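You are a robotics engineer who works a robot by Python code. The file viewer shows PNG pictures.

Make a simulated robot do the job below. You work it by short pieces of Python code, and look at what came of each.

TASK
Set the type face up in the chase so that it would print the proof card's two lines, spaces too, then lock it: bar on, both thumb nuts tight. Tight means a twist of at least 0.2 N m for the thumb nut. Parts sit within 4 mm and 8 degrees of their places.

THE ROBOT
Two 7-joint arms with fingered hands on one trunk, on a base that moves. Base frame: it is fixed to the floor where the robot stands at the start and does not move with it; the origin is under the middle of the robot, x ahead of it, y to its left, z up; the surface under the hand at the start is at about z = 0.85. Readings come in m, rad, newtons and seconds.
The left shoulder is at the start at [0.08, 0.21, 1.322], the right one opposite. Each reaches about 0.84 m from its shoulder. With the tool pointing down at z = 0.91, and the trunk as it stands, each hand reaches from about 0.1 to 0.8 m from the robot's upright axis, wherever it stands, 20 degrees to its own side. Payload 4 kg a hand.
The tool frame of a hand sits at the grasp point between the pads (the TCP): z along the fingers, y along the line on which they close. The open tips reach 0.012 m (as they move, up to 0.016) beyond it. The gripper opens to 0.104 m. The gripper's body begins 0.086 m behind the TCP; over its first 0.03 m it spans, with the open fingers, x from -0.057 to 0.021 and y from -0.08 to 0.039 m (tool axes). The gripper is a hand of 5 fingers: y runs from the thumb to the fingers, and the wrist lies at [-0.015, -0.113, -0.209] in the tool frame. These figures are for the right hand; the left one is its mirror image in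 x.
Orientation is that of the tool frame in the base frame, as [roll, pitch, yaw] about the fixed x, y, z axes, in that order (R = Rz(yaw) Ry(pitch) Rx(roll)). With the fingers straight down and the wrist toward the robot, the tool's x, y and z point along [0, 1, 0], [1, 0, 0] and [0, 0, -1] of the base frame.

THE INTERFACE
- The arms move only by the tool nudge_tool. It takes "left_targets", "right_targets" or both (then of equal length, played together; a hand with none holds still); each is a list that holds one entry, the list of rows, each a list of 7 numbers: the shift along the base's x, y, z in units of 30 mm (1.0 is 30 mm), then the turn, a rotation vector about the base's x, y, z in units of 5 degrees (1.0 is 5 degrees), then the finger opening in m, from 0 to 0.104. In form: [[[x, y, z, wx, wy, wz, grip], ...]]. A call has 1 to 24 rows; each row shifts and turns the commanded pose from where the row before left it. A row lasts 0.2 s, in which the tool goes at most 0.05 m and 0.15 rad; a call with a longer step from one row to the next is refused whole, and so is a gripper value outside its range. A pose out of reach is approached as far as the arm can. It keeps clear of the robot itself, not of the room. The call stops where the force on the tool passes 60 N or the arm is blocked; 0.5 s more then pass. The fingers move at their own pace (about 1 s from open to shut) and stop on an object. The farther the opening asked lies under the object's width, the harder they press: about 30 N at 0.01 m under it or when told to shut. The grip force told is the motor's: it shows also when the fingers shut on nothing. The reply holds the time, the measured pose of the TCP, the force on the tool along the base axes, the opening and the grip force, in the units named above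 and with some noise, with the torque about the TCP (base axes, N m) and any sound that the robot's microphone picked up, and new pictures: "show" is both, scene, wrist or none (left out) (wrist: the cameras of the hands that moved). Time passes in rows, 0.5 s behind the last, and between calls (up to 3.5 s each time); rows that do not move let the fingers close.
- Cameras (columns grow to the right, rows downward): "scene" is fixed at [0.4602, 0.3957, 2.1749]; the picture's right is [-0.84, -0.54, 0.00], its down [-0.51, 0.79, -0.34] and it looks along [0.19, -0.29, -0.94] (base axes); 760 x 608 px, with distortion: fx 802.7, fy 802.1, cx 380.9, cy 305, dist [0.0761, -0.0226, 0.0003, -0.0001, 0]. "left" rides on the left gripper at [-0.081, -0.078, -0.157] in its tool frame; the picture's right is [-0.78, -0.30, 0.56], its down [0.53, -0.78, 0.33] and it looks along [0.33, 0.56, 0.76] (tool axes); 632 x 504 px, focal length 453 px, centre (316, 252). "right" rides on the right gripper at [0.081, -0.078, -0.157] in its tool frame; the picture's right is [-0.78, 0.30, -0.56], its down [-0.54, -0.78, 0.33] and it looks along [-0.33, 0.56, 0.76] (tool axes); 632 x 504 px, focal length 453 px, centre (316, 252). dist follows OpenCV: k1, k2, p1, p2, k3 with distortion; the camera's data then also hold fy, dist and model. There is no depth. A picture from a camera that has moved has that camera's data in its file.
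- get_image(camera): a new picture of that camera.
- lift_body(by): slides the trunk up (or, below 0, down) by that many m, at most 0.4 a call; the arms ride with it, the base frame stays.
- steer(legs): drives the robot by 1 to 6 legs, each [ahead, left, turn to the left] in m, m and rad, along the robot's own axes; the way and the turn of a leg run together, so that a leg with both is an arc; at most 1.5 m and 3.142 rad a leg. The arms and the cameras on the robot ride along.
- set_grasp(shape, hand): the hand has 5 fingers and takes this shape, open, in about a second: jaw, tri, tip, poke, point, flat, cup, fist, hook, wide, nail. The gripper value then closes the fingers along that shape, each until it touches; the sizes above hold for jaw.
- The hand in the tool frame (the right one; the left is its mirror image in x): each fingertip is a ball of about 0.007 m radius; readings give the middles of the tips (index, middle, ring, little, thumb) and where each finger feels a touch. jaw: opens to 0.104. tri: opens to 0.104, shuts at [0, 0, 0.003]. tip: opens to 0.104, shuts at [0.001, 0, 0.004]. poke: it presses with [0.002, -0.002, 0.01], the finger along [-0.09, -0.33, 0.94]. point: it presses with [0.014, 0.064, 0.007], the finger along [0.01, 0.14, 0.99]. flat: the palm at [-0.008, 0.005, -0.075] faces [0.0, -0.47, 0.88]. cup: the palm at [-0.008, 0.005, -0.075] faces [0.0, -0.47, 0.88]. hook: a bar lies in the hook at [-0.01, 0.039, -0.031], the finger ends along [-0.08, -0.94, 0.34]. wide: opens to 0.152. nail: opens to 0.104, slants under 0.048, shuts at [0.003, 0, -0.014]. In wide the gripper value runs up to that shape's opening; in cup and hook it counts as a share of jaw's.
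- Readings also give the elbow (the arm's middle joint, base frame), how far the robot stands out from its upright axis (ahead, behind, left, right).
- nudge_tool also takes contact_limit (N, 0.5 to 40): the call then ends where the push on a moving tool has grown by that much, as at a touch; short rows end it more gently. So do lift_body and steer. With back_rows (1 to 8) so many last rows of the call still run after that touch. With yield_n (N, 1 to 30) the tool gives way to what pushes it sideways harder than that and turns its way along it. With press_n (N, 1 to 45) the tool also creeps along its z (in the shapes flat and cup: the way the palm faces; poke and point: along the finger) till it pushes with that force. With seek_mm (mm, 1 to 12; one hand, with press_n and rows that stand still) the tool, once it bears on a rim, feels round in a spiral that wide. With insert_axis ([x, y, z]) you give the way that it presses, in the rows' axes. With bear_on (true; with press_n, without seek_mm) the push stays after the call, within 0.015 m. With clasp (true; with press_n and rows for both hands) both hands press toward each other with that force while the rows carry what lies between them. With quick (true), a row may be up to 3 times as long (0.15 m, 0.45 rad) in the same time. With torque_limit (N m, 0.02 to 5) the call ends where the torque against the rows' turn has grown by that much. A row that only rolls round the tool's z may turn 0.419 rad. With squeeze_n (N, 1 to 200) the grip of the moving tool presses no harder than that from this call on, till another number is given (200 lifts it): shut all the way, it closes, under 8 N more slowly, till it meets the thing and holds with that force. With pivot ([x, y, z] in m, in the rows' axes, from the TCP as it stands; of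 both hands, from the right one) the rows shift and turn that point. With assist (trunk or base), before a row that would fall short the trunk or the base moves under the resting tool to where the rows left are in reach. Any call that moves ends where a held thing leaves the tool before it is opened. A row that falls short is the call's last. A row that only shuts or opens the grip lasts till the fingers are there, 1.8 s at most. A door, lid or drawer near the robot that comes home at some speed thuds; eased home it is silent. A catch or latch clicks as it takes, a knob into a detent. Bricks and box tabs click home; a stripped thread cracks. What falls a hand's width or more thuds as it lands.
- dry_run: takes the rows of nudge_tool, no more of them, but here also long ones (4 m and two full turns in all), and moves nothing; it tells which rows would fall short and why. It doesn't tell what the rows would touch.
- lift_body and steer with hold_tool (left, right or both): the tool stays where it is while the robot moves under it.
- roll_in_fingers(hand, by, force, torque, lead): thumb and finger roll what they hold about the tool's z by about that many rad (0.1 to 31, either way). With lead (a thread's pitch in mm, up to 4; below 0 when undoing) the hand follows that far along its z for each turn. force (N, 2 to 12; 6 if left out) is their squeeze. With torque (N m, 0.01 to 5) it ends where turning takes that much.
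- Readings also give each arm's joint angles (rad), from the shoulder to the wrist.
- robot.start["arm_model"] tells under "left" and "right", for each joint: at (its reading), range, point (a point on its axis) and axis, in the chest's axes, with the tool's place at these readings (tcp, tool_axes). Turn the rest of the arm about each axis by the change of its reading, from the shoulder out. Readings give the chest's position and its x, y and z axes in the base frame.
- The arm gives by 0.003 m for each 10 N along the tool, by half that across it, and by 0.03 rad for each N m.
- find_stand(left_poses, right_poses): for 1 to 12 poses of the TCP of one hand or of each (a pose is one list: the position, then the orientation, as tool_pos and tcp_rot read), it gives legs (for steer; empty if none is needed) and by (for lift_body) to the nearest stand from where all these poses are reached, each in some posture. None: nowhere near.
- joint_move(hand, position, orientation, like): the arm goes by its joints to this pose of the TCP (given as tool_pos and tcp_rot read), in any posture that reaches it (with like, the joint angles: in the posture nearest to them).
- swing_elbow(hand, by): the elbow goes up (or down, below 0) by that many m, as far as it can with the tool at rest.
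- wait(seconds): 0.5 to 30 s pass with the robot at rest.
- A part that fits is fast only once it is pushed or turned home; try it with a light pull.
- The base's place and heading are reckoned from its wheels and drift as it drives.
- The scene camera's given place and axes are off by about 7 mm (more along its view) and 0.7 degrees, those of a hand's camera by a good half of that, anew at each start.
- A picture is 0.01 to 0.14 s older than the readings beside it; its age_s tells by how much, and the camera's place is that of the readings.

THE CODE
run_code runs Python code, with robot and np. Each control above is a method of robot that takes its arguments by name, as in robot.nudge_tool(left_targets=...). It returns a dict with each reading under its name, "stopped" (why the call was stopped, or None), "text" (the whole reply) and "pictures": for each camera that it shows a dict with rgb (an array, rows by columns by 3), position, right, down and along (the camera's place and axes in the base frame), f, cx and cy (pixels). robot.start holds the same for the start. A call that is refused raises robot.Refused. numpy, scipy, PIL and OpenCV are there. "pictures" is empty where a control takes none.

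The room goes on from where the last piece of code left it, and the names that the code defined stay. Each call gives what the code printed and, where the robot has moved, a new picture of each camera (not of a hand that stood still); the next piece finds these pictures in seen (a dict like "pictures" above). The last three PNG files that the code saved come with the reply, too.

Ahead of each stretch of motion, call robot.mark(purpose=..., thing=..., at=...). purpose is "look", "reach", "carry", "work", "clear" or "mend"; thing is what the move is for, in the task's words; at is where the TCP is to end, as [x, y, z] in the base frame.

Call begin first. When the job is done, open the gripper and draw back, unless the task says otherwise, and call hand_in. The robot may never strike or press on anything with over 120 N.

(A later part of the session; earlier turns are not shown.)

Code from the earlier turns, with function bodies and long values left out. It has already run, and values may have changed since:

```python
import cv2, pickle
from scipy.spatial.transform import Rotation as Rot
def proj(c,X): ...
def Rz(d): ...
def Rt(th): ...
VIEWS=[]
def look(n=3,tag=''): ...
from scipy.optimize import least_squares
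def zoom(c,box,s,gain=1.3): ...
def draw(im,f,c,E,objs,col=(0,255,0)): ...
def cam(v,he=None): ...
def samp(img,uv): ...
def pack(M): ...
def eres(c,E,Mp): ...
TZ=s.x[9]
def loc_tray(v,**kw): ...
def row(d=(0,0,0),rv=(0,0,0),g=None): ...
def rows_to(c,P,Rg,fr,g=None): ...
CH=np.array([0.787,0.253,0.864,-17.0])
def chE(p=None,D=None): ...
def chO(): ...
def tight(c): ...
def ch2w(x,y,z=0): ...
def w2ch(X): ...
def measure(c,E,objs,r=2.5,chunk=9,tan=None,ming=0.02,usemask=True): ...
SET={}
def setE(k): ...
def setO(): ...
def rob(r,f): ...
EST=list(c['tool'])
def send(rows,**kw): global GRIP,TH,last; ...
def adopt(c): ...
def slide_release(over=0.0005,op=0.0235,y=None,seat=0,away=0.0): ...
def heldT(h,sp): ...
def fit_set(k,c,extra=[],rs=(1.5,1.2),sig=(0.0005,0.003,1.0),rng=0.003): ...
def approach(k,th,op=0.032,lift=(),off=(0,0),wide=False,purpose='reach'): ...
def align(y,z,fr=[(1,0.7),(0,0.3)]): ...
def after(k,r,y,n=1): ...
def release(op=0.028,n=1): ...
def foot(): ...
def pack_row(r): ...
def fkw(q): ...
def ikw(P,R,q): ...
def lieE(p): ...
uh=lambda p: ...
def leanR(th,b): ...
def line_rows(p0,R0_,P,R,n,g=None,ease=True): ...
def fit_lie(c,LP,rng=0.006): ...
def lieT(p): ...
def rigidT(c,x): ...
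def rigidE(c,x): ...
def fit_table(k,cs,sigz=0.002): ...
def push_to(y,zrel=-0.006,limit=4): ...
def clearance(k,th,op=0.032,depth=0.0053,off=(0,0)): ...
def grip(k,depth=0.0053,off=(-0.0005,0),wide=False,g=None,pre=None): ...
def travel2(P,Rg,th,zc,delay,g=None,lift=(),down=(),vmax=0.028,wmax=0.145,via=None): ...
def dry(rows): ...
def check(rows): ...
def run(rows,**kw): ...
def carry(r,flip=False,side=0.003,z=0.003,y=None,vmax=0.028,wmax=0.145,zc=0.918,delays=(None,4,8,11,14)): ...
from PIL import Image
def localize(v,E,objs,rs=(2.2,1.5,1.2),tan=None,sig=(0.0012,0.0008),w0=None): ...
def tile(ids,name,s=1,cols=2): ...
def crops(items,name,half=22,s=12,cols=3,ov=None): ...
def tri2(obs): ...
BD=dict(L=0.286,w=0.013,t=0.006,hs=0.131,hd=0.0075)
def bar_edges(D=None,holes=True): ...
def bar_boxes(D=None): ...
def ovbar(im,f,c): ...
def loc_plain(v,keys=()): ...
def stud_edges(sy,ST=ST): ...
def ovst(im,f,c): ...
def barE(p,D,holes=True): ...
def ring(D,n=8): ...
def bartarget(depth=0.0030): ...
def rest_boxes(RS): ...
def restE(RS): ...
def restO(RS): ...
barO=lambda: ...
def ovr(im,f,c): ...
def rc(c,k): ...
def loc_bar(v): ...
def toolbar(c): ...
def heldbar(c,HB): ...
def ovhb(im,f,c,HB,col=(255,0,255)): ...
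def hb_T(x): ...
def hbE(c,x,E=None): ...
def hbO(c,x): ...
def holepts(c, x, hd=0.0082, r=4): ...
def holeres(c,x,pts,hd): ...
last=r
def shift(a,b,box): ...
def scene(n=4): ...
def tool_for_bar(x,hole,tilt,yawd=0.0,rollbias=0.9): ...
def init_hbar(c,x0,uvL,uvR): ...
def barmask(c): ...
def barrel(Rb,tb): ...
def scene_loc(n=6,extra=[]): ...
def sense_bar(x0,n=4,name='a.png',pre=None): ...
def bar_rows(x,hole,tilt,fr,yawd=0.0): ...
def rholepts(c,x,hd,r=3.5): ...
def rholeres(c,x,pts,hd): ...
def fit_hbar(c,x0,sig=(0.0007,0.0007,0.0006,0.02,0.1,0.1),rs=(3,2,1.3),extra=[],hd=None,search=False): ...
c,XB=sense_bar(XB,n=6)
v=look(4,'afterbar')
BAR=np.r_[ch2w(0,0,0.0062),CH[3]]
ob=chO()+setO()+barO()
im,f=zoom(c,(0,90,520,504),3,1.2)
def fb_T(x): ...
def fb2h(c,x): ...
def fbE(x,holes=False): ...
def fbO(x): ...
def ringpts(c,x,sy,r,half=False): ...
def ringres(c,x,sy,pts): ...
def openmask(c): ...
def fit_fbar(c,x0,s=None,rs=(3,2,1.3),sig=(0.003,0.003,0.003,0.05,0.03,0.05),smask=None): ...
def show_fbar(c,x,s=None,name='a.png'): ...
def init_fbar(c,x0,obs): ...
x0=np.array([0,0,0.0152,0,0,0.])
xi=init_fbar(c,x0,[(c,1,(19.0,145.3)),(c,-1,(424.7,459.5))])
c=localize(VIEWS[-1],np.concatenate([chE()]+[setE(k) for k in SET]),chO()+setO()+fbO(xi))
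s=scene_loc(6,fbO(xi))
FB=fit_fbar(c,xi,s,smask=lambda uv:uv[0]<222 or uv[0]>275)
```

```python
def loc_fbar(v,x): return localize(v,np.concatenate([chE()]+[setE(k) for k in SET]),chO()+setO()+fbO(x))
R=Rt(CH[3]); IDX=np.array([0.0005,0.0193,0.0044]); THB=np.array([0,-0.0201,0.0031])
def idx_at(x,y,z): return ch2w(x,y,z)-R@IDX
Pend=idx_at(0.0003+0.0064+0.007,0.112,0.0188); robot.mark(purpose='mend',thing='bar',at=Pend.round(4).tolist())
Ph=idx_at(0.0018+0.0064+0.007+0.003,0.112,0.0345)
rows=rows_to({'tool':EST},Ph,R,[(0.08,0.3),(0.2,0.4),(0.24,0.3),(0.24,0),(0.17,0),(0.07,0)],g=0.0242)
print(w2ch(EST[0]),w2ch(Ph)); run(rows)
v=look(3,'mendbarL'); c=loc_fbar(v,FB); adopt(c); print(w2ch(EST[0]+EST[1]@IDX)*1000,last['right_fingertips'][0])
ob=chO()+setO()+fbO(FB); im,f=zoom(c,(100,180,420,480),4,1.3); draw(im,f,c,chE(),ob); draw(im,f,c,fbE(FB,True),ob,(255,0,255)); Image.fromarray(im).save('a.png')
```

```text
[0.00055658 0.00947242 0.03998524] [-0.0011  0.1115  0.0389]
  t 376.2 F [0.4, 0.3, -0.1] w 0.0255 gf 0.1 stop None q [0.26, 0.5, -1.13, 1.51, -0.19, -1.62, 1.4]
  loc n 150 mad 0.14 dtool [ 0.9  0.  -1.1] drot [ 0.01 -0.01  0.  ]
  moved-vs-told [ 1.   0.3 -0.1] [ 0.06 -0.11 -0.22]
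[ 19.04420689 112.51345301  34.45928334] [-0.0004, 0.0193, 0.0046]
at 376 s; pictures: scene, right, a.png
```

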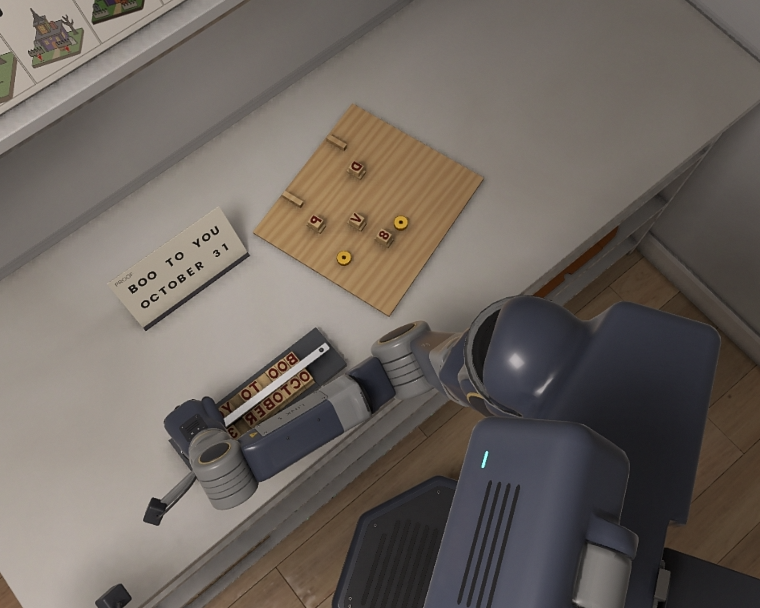

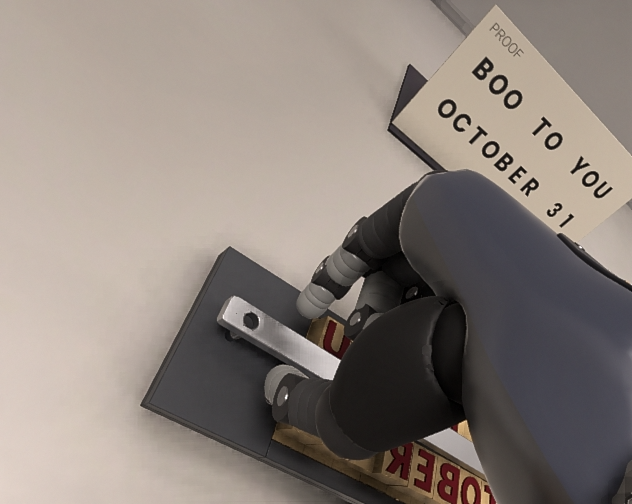

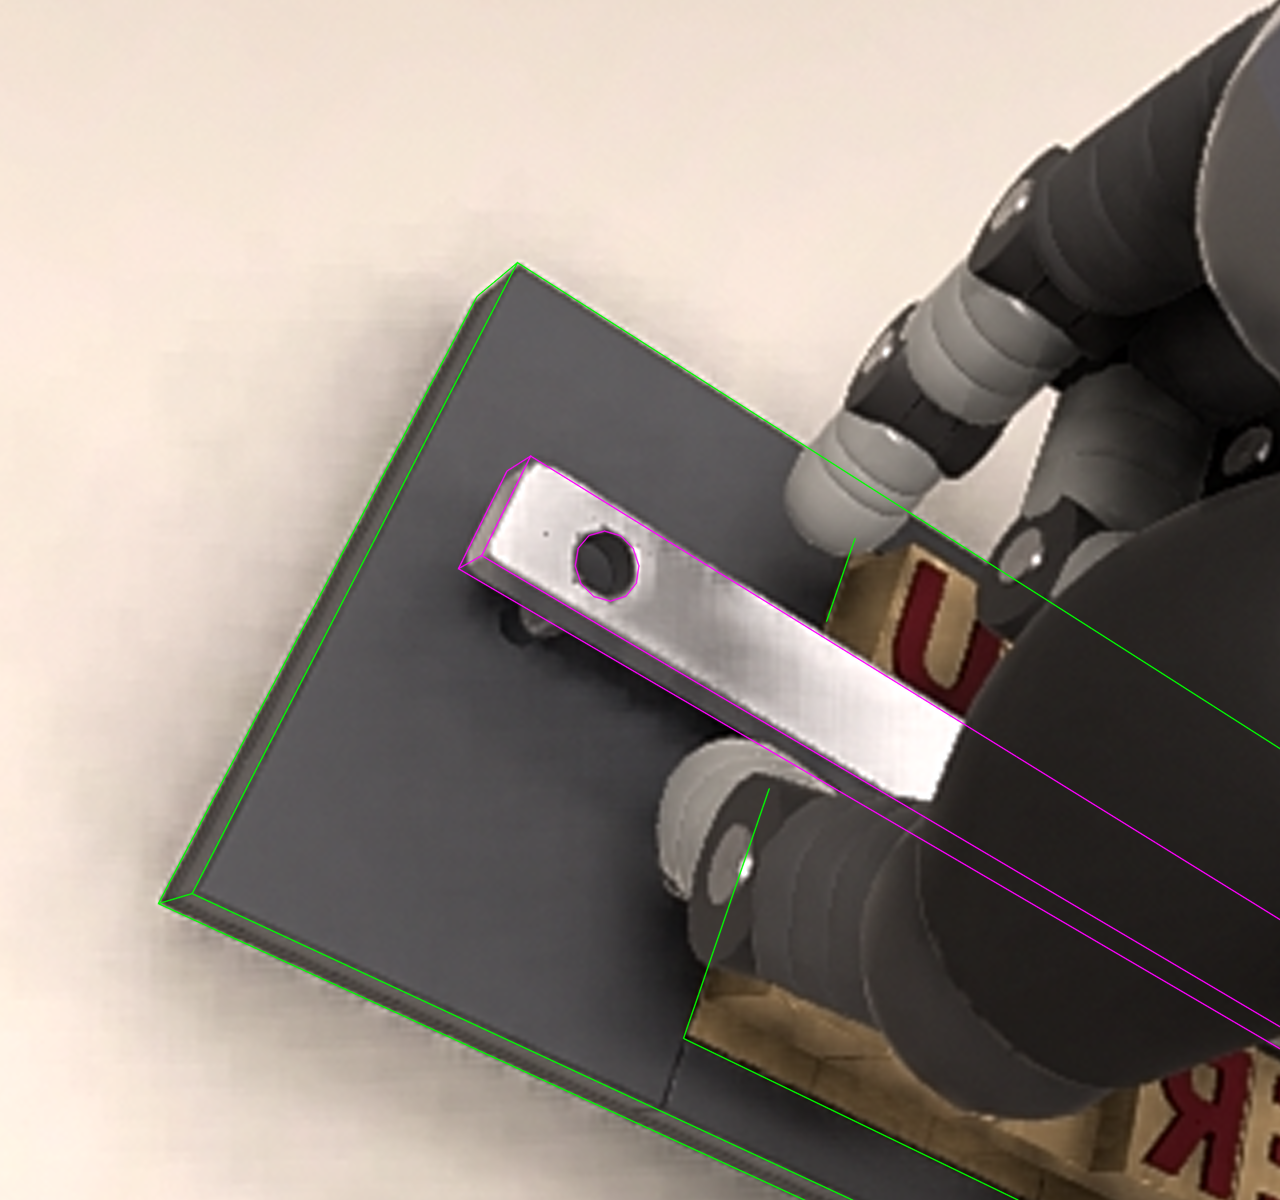

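```python
def fit_end(c,x0,s=None,sy=1):
    return fit_fbar(c,x0,s,rs=(3.5,2,1.3),sig=(0.0015,0.0015,0.0015,0.008,0.02,0.012),smask=(lambda uv:uv[0]>262) if sy==1 else (lambda uv:uv[0]<250))
def openmask(c):
    d=tight(c); return d
P1=idx_at(0.0175,0.112,0.0186); P2=idx_at(0.0139,0.112,0.0186)
rows=rows_to({'tool':EST},P1,R,[(0.6,0.35),(0.4,0.4),(0,0.25)])+[row((P2-P1)*f_) for f_ in(0.45,0.25,0.15,0.15)]
send(rows,contact_limit=3)
v=look(3,'mendbarL2'); c=loc_fbar(v,FB); adopt(c); print(w2ch(EST[0]+EST[1]@IDX)*1000,last.get('right_touch'))
s=scene_loc(6,fbO(FB)); FB2=fit_end(c,FB+[-0.0005,0,-0.0005,-0.003,0,0.004],s)
ob=chO()+setO()+fbO(FB2); im,f=zoom(c,(180,240,380,440),7,1.3); draw(im,f,c,chE(),ob); draw(im,f,c,fbE(FB2,True),ob,(255,0,255)); draw(im,f,c,stud_edges(1,dict(y=0.1302,h=0.0157,r=0.002))[12:],[],(0,255,255)); Image.fromarray(im).save('a.png')
```

```text
t 378.0 F [-0.2, -0.5, 1.2] w 0.0255 gf 0.1 stop None q [0.27, 0.48, -1.17, 1.48, -0.2, -1.58, 1.42]
  loc n 113 mad 0.13 dtool [ 0.8  0.3 -0.8] drot [ 0.01 -0.01 -0.01]
  moved-vs-told [-0.5  0.6 -0.4] [0.13 0.11 0.26]
[ 13.18925132 112.48284687  18.1910759 ] None
  scene shift [ 0.2  -0.29] 70
  fbar n 9 [8, 0] 14 mad 0.14
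  L [  1.59 132.21  15.14] R [  -4.68 -127.71   13.9 ] pinch [-1.31 11.74 14.56] tilt(left down) -0.27 yaw -1.38 roll 0.6
at 378 s; pictures: scene, right, a.png
```

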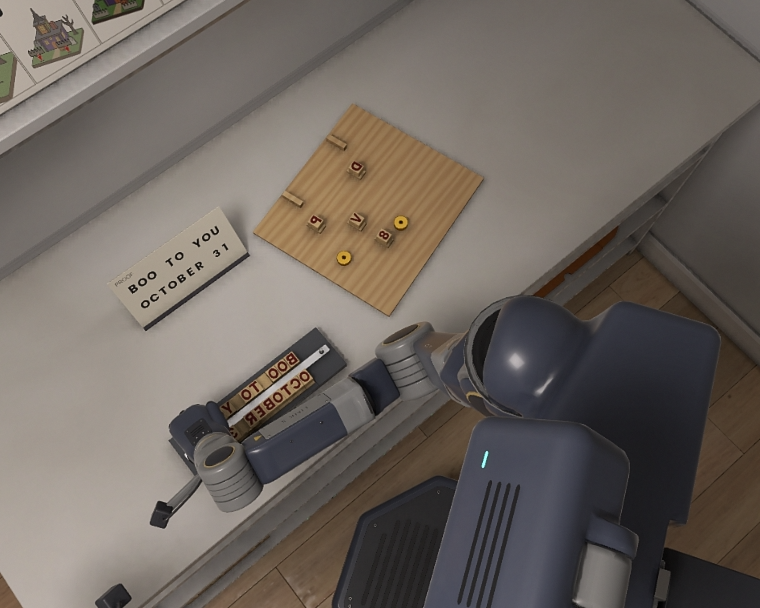

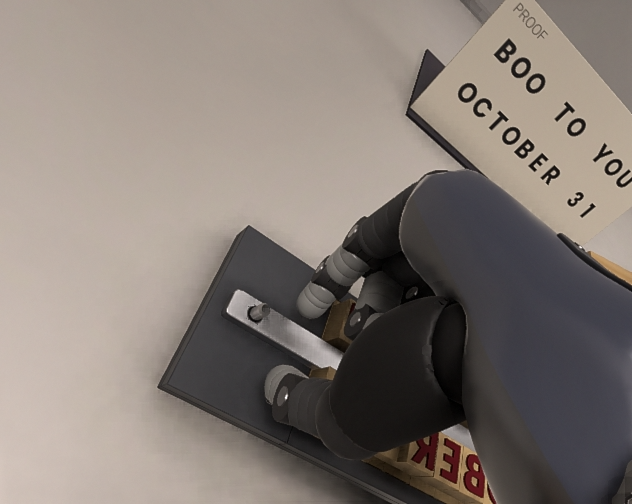

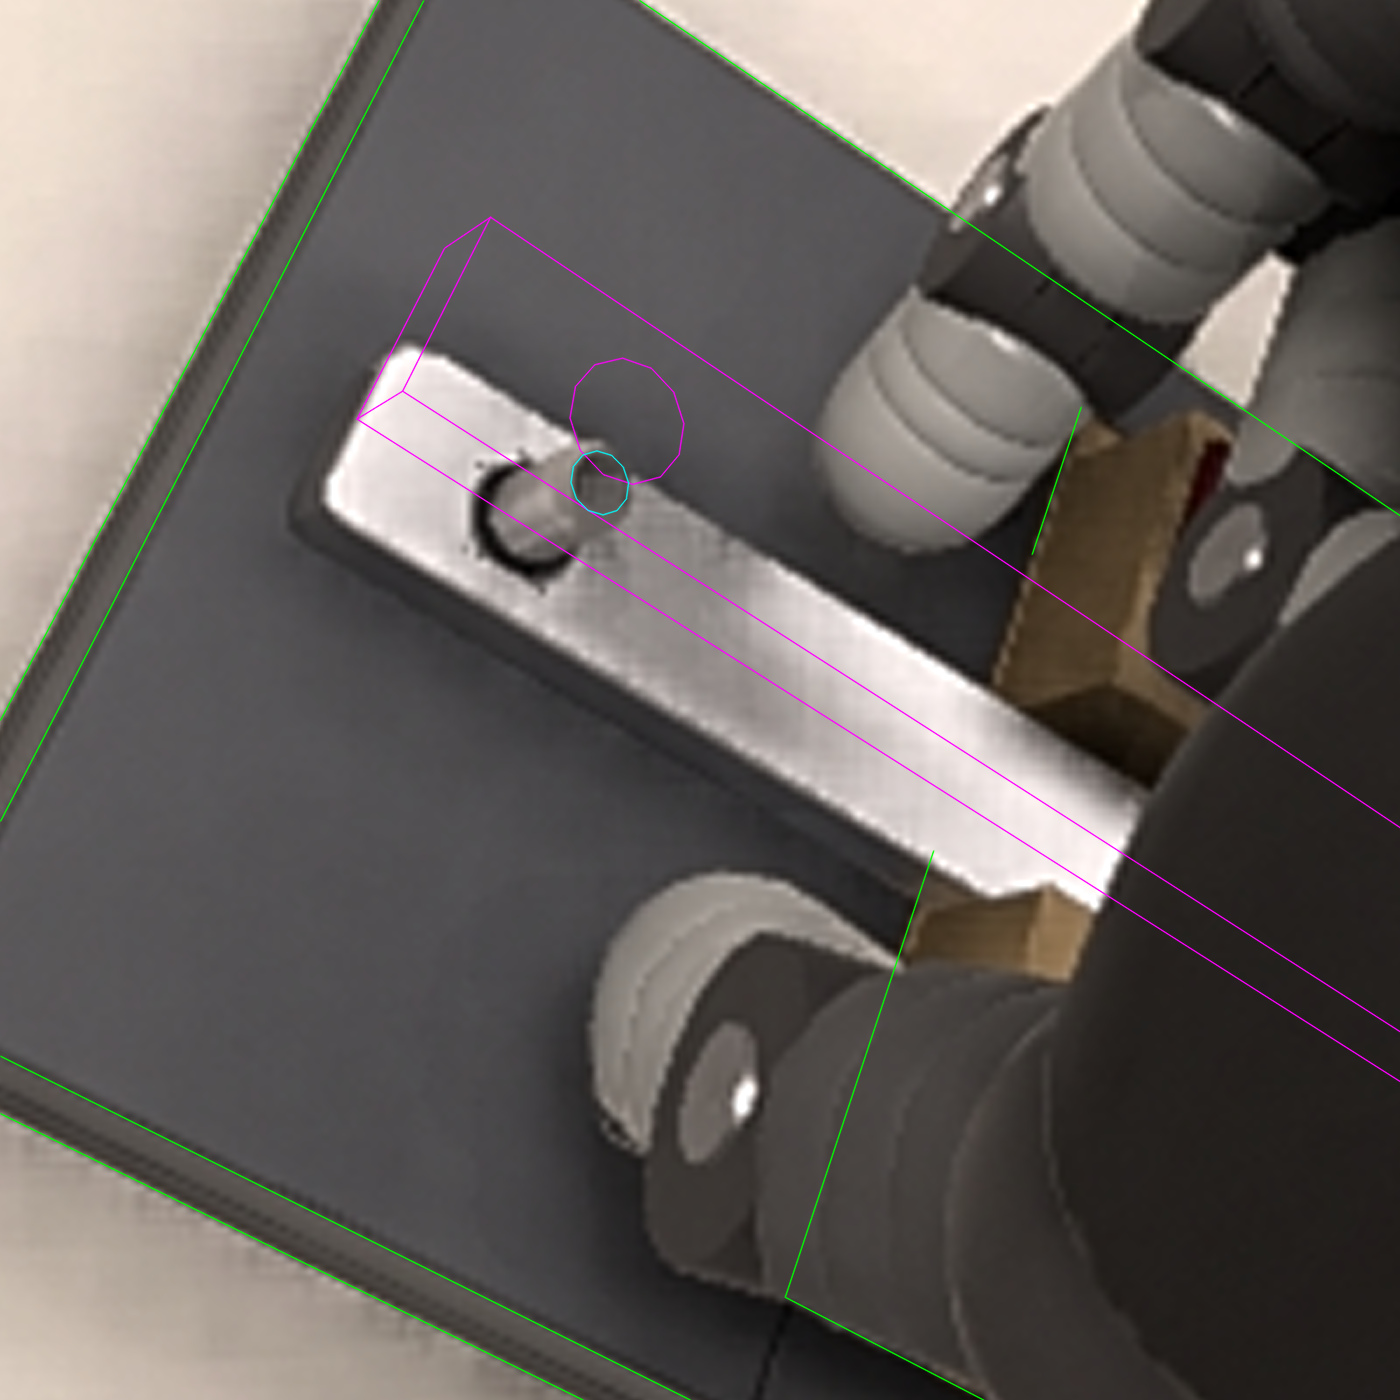

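```python
x0=np.array([0,0,0.0002,0,0,0.]); c=loc_fbar(VIEWS[-1],x0); adopt(c); s=scene_loc(8,fbO(x0))
for z in(0.0,0.0146):
    R_,t_=fb_T(np.array([0,0,z,0,0,0.])); print(z,proj(s,t_+R_@[0,-0.13,0]))
im,f=zoom(s,(215,320,355,450),10,1.2); Image.fromarray(im).save('b.png'); ob=chO()+setO()+fbO(x0); draw(im,f,s,fbE(x0,True),ob,(255,0,255))
for k in SET: draw(im,f,s,setE(k),ob,(0,255,255))
draw(im,f,s,stud_edges(-1,dict(y=0.1302,h=0.0157,r=0.002))[12:],[],(0,255,0)); Image.fromarray(im).save('a.png')
im,f=zoom(c,(180,240,500,500),4,1.3); draw(im,f,c,chE(),ob); draw(im,f,c,fbE(x0,True),ob,(255,0,255))
for k in SET: draw(im,f,c,setE(k),ob,(0,255,255))
Image.fromarray(im).save('c.png')
```

```text
loc n 114 mad 0.13 dtool [ 0.8  0.3 -0.8] drot [ 0.01 -0.01 -0.01]
  moved-vs-told [ 0. -0. -0.] [ 0. -0. -0.]
  scene shift [ 0.18 -0.31] 64
0.0 [321.19554616 350.97345548]
0.0146 [320.63970775 348.46911432]
at 378 s; pictures: b.png, a.png, c.png
```

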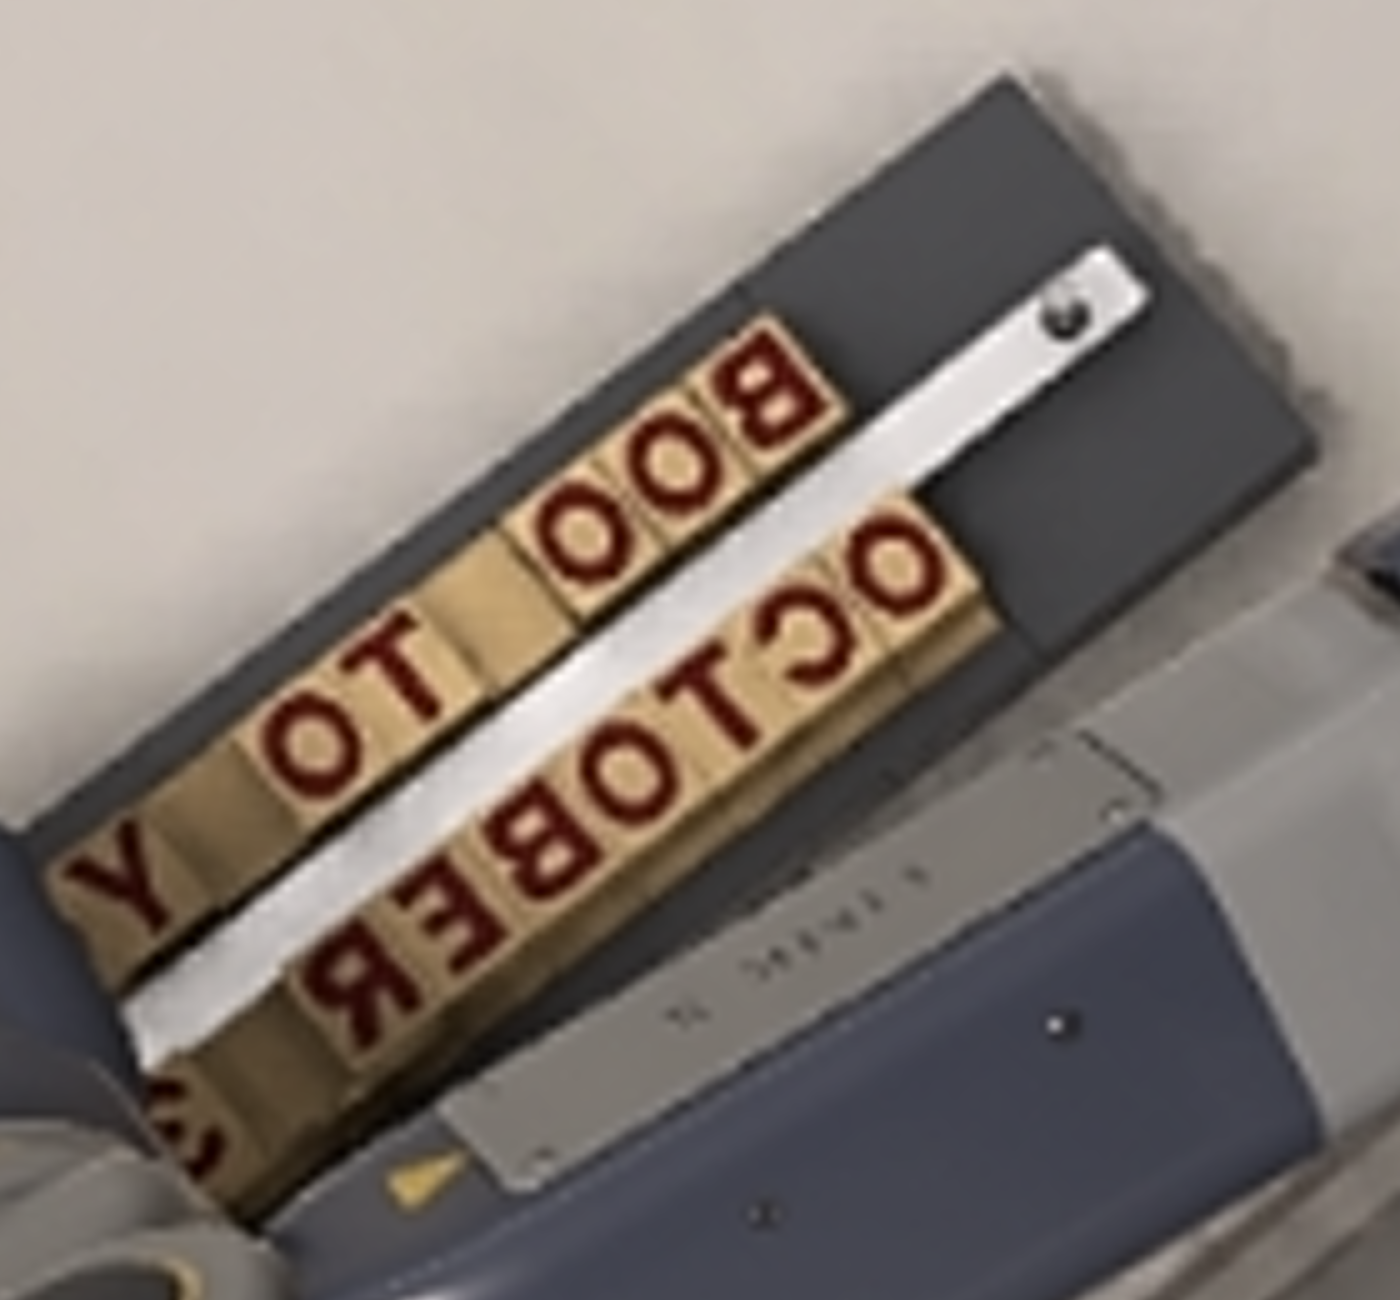

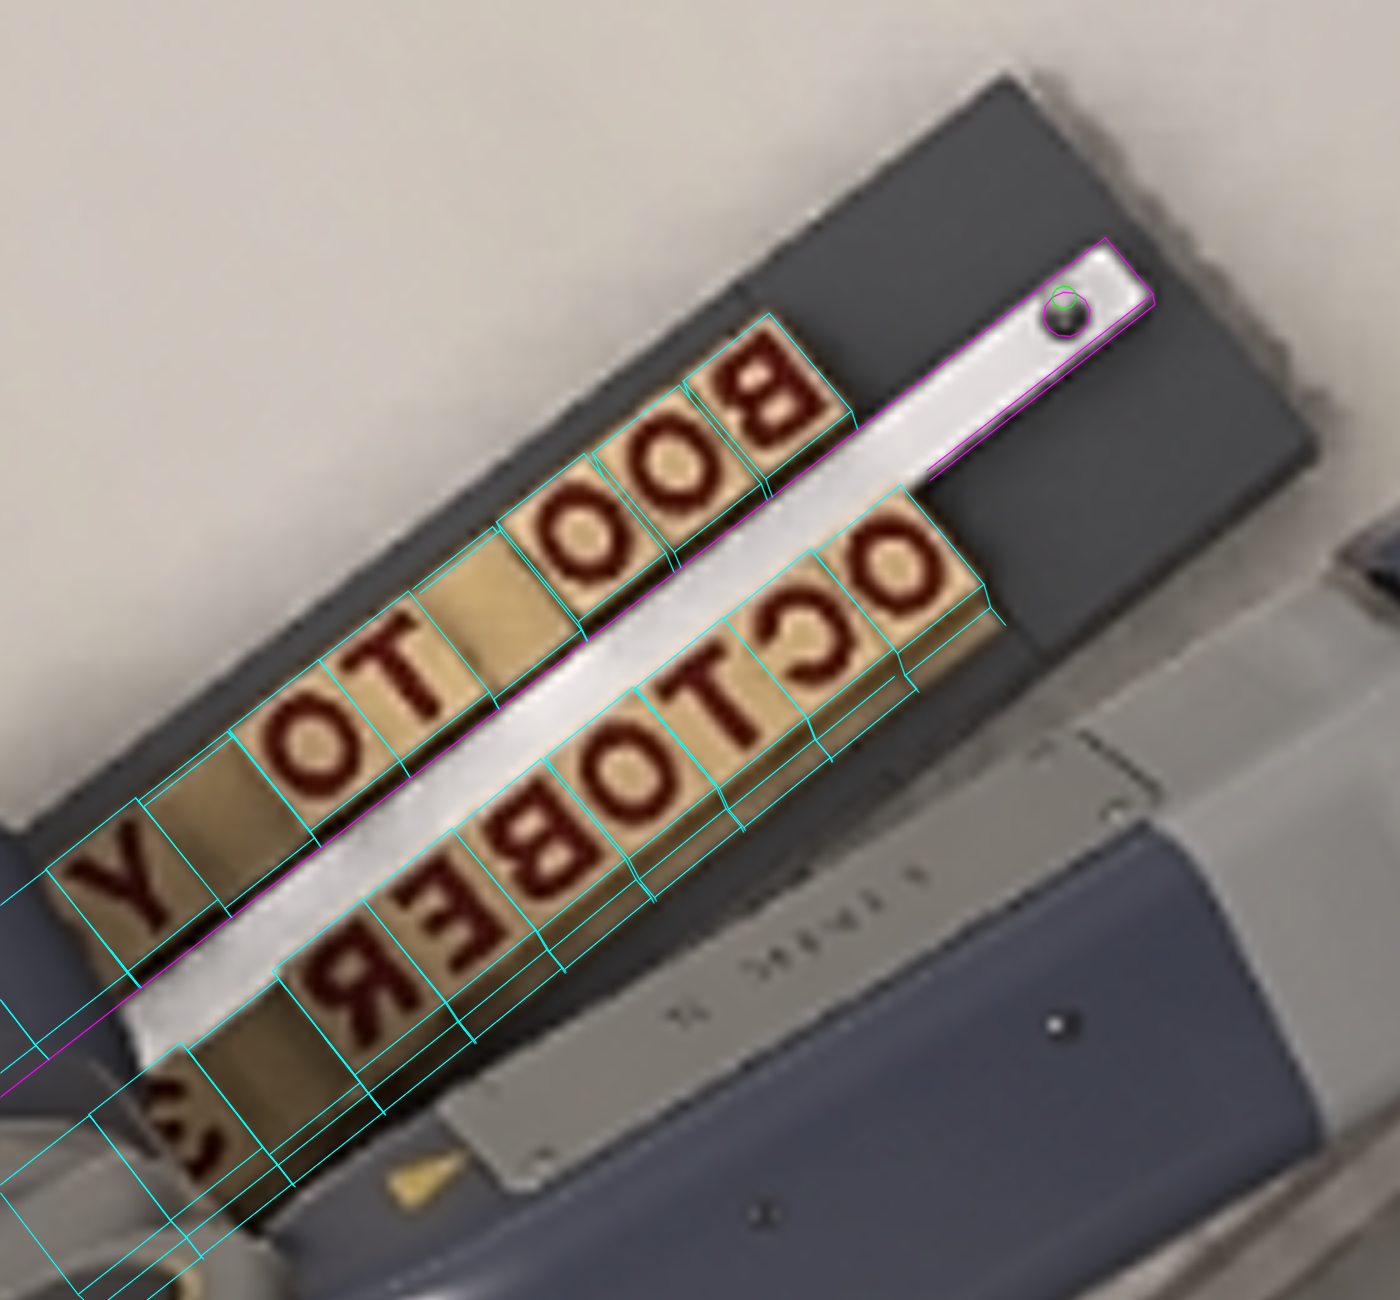

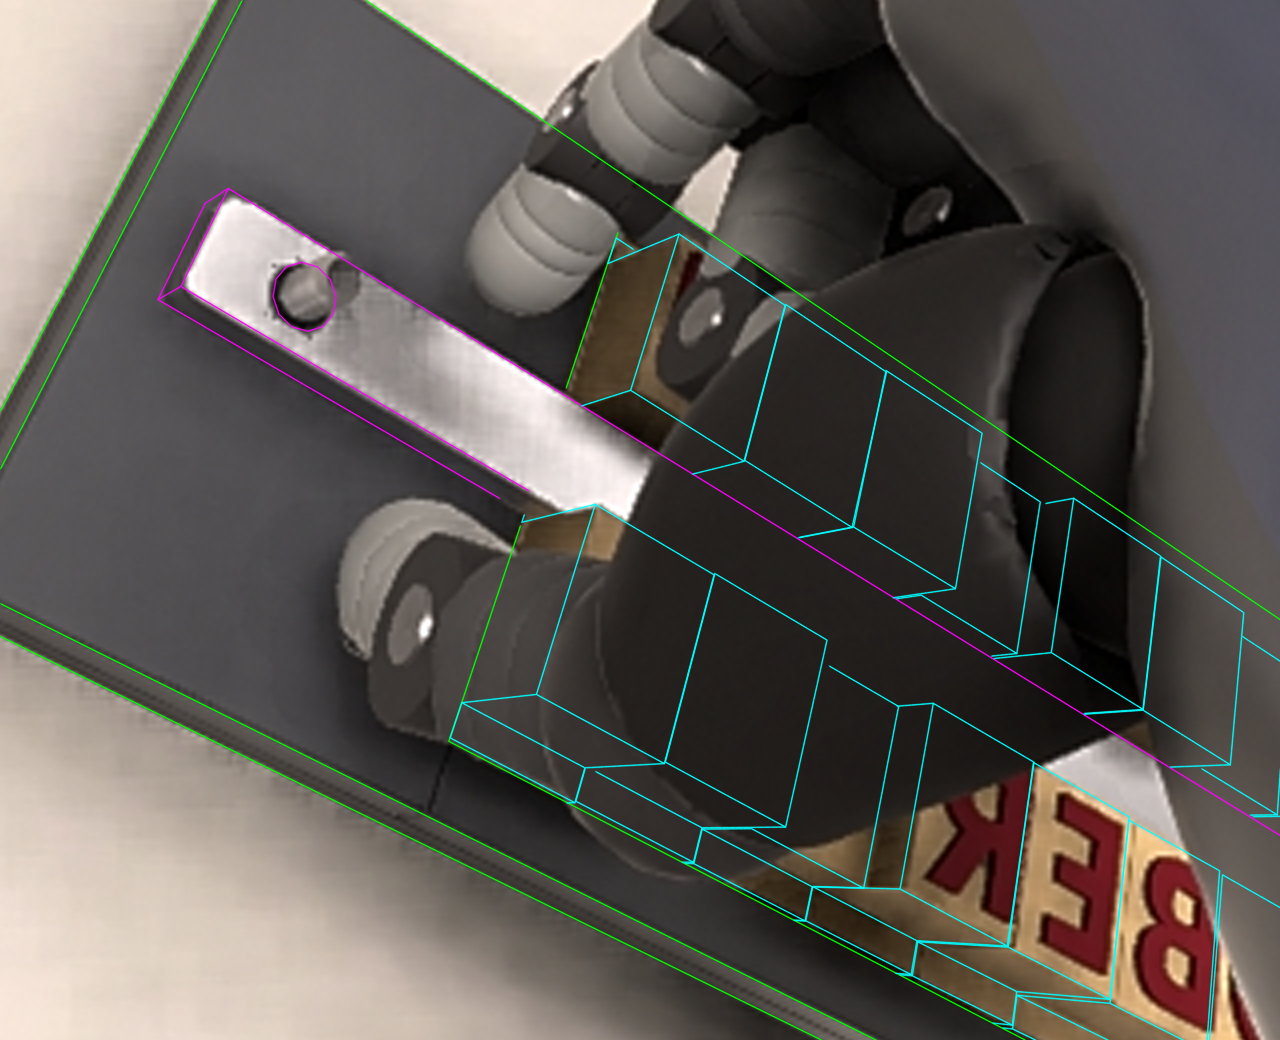

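```python
FB=x0.copy(); BAR=np.r_[ch2w(0,0.0002,0.0062),CH[3]]
N0={'A':np.array([0.805,-0.045]),'B':np.array([0.757,-0.151])}
vis={}
for k,p in N0.items():
    vis[k]=[]
    for i,v in enumerate(VIEWS):
        if not v['tag'].startswith(('hover','grip','tray')): continue
        c0=cam(v); X=np.r_[p,0.861]; uv=np.ravel(proj(c0,X)); d=X-c0['position']
        if d@c0['along']>0.05 and 35<uv[0]<600 and 35<uv[1]<470 and c0['hm'][int(uv[1])-15:int(uv[1])+15,int(uv[0])-15:int(uv[0])+15].max()==0:
            vis[k].append(i); print(k,i,v['tag'],uv.round(0),round(np.linalg.norm(d),3),round(np.degrees(np.arccos(-d[2]/np.linalg.norm(d)))))
```

```text
A 2 tray1 [241. 261.] 0.356 32
A 11 hover1 [245. 272.] 0.23 32
A 23 hoverOe [ 70. 183.] 0.222 28
A 24 gripOe [ 80. 168.] 0.203 30
A 30 hoverY [ 40. 166.] 0.223 29
A 31 gripY [ 44. 149.] 0.207 31
A 65 hoverT1 [196. 295.] 0.217 25
A 66 gripT1 [215. 281.] 0.2 28
A 103 hoverT2 [123. 275.] 0.21 21
A 104 gripT2 [137. 261.] 0.193 24
A 108 hoverC [231. 179.] 0.249 38
A 109 gripC [251. 159.] 0.236 42
B 3 tray2 [ 64. 357.] 0.28 11
B 21 hoverOd [ 43. 239.] 0.21 22
B 30 hoverY [158. 425.] 0.202 16
B 31 gripY [171. 428.] 0.186 18
B 41 gripR [49. 81.] 0.222 38
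B 46 hoversp3 [176. 304.] 0.213 23
B 47 gripsp3 [189. 282.] 0.189 26
B 71 hoverE [ 74. 240.] 0.213 22
B 72 gripE [ 82. 222.] 0.192 24
B 98 hoverOf [154. 308.] 0.209 21
B 99 gripOf [161. 290.] 0.189 23
B 103 hoverT2 [266. 141.] 0.275 45
B 104 gripT2 [284. 124.] 0.262 48
B 118 hoverB2 [136. 313.] 0.207 19
B 119 gripB2 [154. 302.] 0.188 21
at 378 s; pictures: none, as the robot has not moved
```

```python
CN={}
for i in(11,23,30,65,103,108,109,21,46,71,98,118,104):
    try: CN[i]=loc_tray(VIEWS[i])
    except Exception as e: print(i,'fail',e)
ND=dict(R=0.0138,h=0.010,rh=0.003)
def nut_edges(D=None,hole=True):
    D=D or ND; t=np.linspace(0,2*np.pi,13); E=[]
    for z in(0,D['h']):
        q=np.c_[D['R']*np.cos(t),D['R']*np.sin(t),0*t+z]; E+=[[q[k],q[k+1]] for k in range(12)]
    if hole:
        q=np.c_[D['rh']*np.cos(t),D['rh']*np.sin(t),0*t+D['h']]; E+=[[q[k],q[k+1]] for k in range(12)]
    return np.array(E)
def nut_boxes(D=None):
    D=D or ND; R=D['R']*0.955; return [(np.array([-R*np.cos(a),-R*np.sin(a),0]),np.array([R*np.cos(a),R*np.sin(a),D['h']])) for a in np.radians([15,30,45,60,75])]
NUT={'A':np.array([0.805,-0.045,0.]),'B':np.array([0.757,-0.151,0.])}
nE=lambda p,D=None,hole=True:nut_edges(D,hole)@Rz(p[2]).T+np.r_[p[:2],TZ]
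nO=lambda p,D=None:[(Rz(p[2]),np.r_[p[:2],TZ],nut_boxes(D))]
def ovn(im,f,c):
    for k in NUT: draw(im,f,c,nE(NUT[k]),nO(NUT[k]))
it=[(CN[i],np.ravel(proj(CN[i],np.r_[NUT[k][:2],0.861]))) for k,i in(('A',11),('A',65),('A',109),('B',98),('B',46),('B',104))]
crops(it,'a.png',half=44,s=6,ov=ovn); crops(it,'b.png',half=44,s=6)
```

```text
loc n 53 mad 0.15 dtool [ 1.6  0.8 -0.4] drot [ 0.01 -0.01 -0.  ]
  loc n 136 mad 0.22 dtool [ 1.4  0.1 -0.1] drot [ 0.01 -0.02 -0.04]
  loc n 111 mad 0.24 dtool [ 0.4 -0.3  0.8] drot [-0.01 -0.   -0.03]
  loc n 106 mad 0.31 dtool [ 0.6  1.3 -0.3] drot [ 0.   -0.   -0.02]
  loc n 81 mad 0.14 dtool [ 0.6  0.1 -0.1] drot [0.   0.   0.01]
  loc n 81 mad 0.23 dtool [-0.2  0.3 -0. ] drot [ 0.01 -0.01 -0.03]
  loc n 87 mad 0.23 dtool [ 0.4 -0.2 -0. ] drot [ 0.   -0.01 -0.03]
  loc n 86 mad 0.2 dtool [-1.4 -0.8 -0.2] drot [-0.    0.02 -0.02]
  loc n 58 mad 0.18 dtool [-1.6 -0.8  0.9] drot [-0.    0.01 -0.  ]
  loc n 85 mad 0.23 dtool [0.2 1.1 0.7] drot [ 0.02  0.   -0.  ]
  loc n 123 mad 0.2 dtool [-0.6  0.1  0.8] drot [-0. -0.  0.]
  loc n 151 mad 0.24 dtool [0.5 0.3 1. ] drot [ 0.01 -0.   -0.04]
  loc n 85 mad 0.16 dtool [ 0.7  0.4 -0.3] drot [0.   0.01 0.02]
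at 378 s; pictures: a.png, b.png
```

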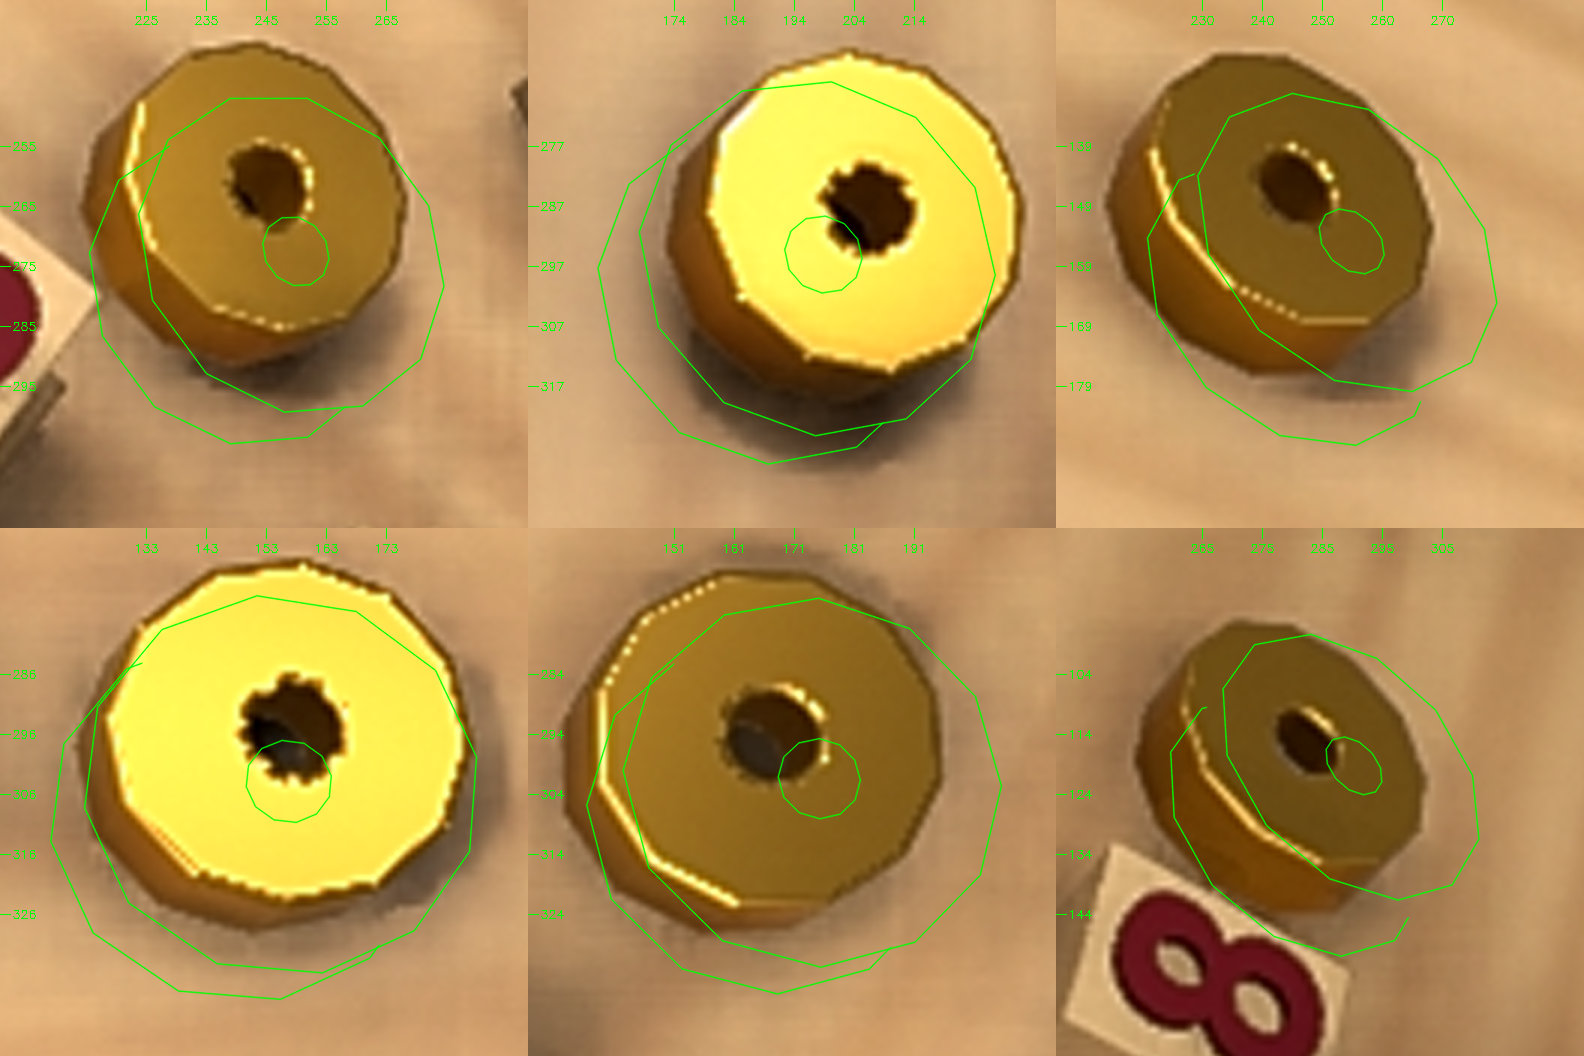

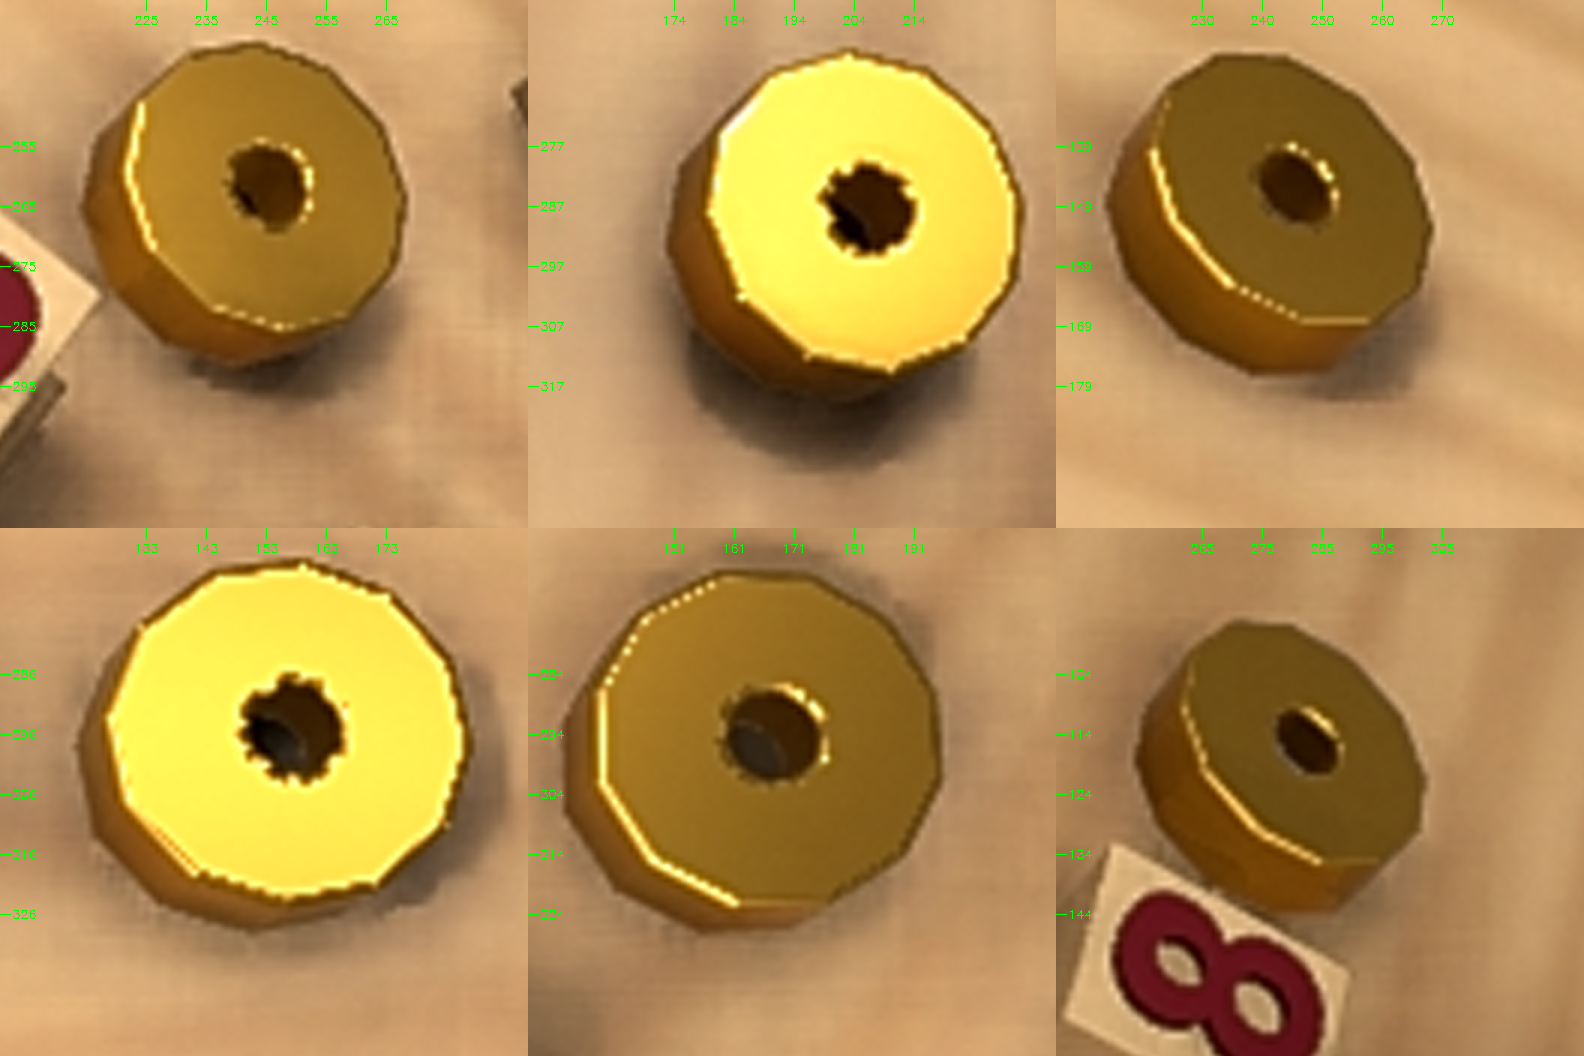

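```python
from scipy.spatial import ConvexHull
def gold(c):
    f=c['fl']; return (f[...,1]-f[...,2])/(f[...,1]+f[...,2]+20)
def nutcontour(c,uv0,rad=45,th=0.31,mask=None):
    g=gold(c).astype(np.float32); u,v=uv0; out=[]; H,W=g.shape
    for a in np.linspace(0,2*np.pi,96,endpoint=False):
        n=np.array([np.cos(a),np.sin(a)]); o=np.arange(12,rad,0.25); G=np.array([u,v])+o[:,None]*n
        ok=(G[:,0]>1)&(G[:,0]<W-2)&(G[:,1]>1)&(G[:,1]<H-2)
        if not ok.all(): continue
        p=samp(g,G[None])[0]; ins=p>th
        idx=np.nonzero(ins[:-8]&~ins[1:-7]&~ins[4:-4]&~ins[8:])[0]
        if len(idx)==0: continue
        i=idx[0]; lo=p[i+6:i+9].mean(); hi=p[max(i-7,0):max(i-3,1)].mean(); m=(lo+hi)/2
        j=[k for k in range(max(i-6,0),i+6) if p[k]>=m>p[k+1]]
        if not j: continue
        k=j[-1]; q=G[k]+n*0.25*(p[k]-m)/(p[k]-p[k+1])
        if mask is not None and mask[int(q[1]),int(q[0])]: continue
        out.append(q)
    return np.array(out)
def nutverts(D): t=np.linspace(0,2*np.pi,12,endpoint=False); return np.concatenate([np.c_[D['R']*np.cos(t),D['R']*np.sin(t),0*t+z] for z in(0,D['h'])])
def hullres(c,V,pts):
    eq=ConvexHull(proj(c,V)).equations; return (pts@eq[:,:2].T+eq[:,2]).max(1)
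NUT={'A':np.array([0.8095,-0.0435,10.]),'B':np.array([0.760,-0.1485,10.])}; obs={}
for k,ids in(('A',(11,65,103,108,109,23)),('B',(98,46,118,71,30,104))):
    obs[k]=[(CN[i],nutcontour(CN[i],np.ravel(proj(CN[i],np.r_[NUT[k][:2],0.861])))) for i in ids]
    best=None
    for a0 in(0,10,20):
        def f(x):
            V=nutverts(dict(R=x[3],h=x[4]))@Rz(x[2]).T+np.r_[x[:2],TZ+x[5]]; return np.r_[np.concatenate([rob(hullres(c,V,p)/0.4,2) for c,p in obs[k]]),x[5]/0.002]
        s=least_squares(f,np.r_[NUT[k][:2],a0+.1,0.0125,0.010,1e-5],x_scale=[1e-3,1e-3,3,1e-3,1e-3,1e-3])
        if best is None or s.cost<best.cost: best=s
    print(k,best.x.round(5),np.median(np.abs(best.fun))*.4,[len(p) for _,p in obs[k]]); NUT[k]=best.x[:3]; ND.update(R=best.x[3],h=best.x[4])
ND['rh']=0.0033
it=[(CN[i],np.ravel(proj(CN[i],np.r_[NUT[k][:2],0.861]))) for k,i in(('A',11),('A',65),('A',109),('B',98),('B',46),('B',104))]
crops(it,'a.png',half=44,s=6,ov=ovn)
```

```text
A [ 0.80931 -0.04027 10.19481  0.01292  0.00871 -0.00062] 0.189586937021363 [96, 96, 94, 96, 96, 84]
B [ 0.76123 -0.15284 17.56595  0.01305  0.00856 -0.00075] 0.2136113671954748 [96, 96, 94, 84, 81, 96]
at 378 s; pictures: a.png
```

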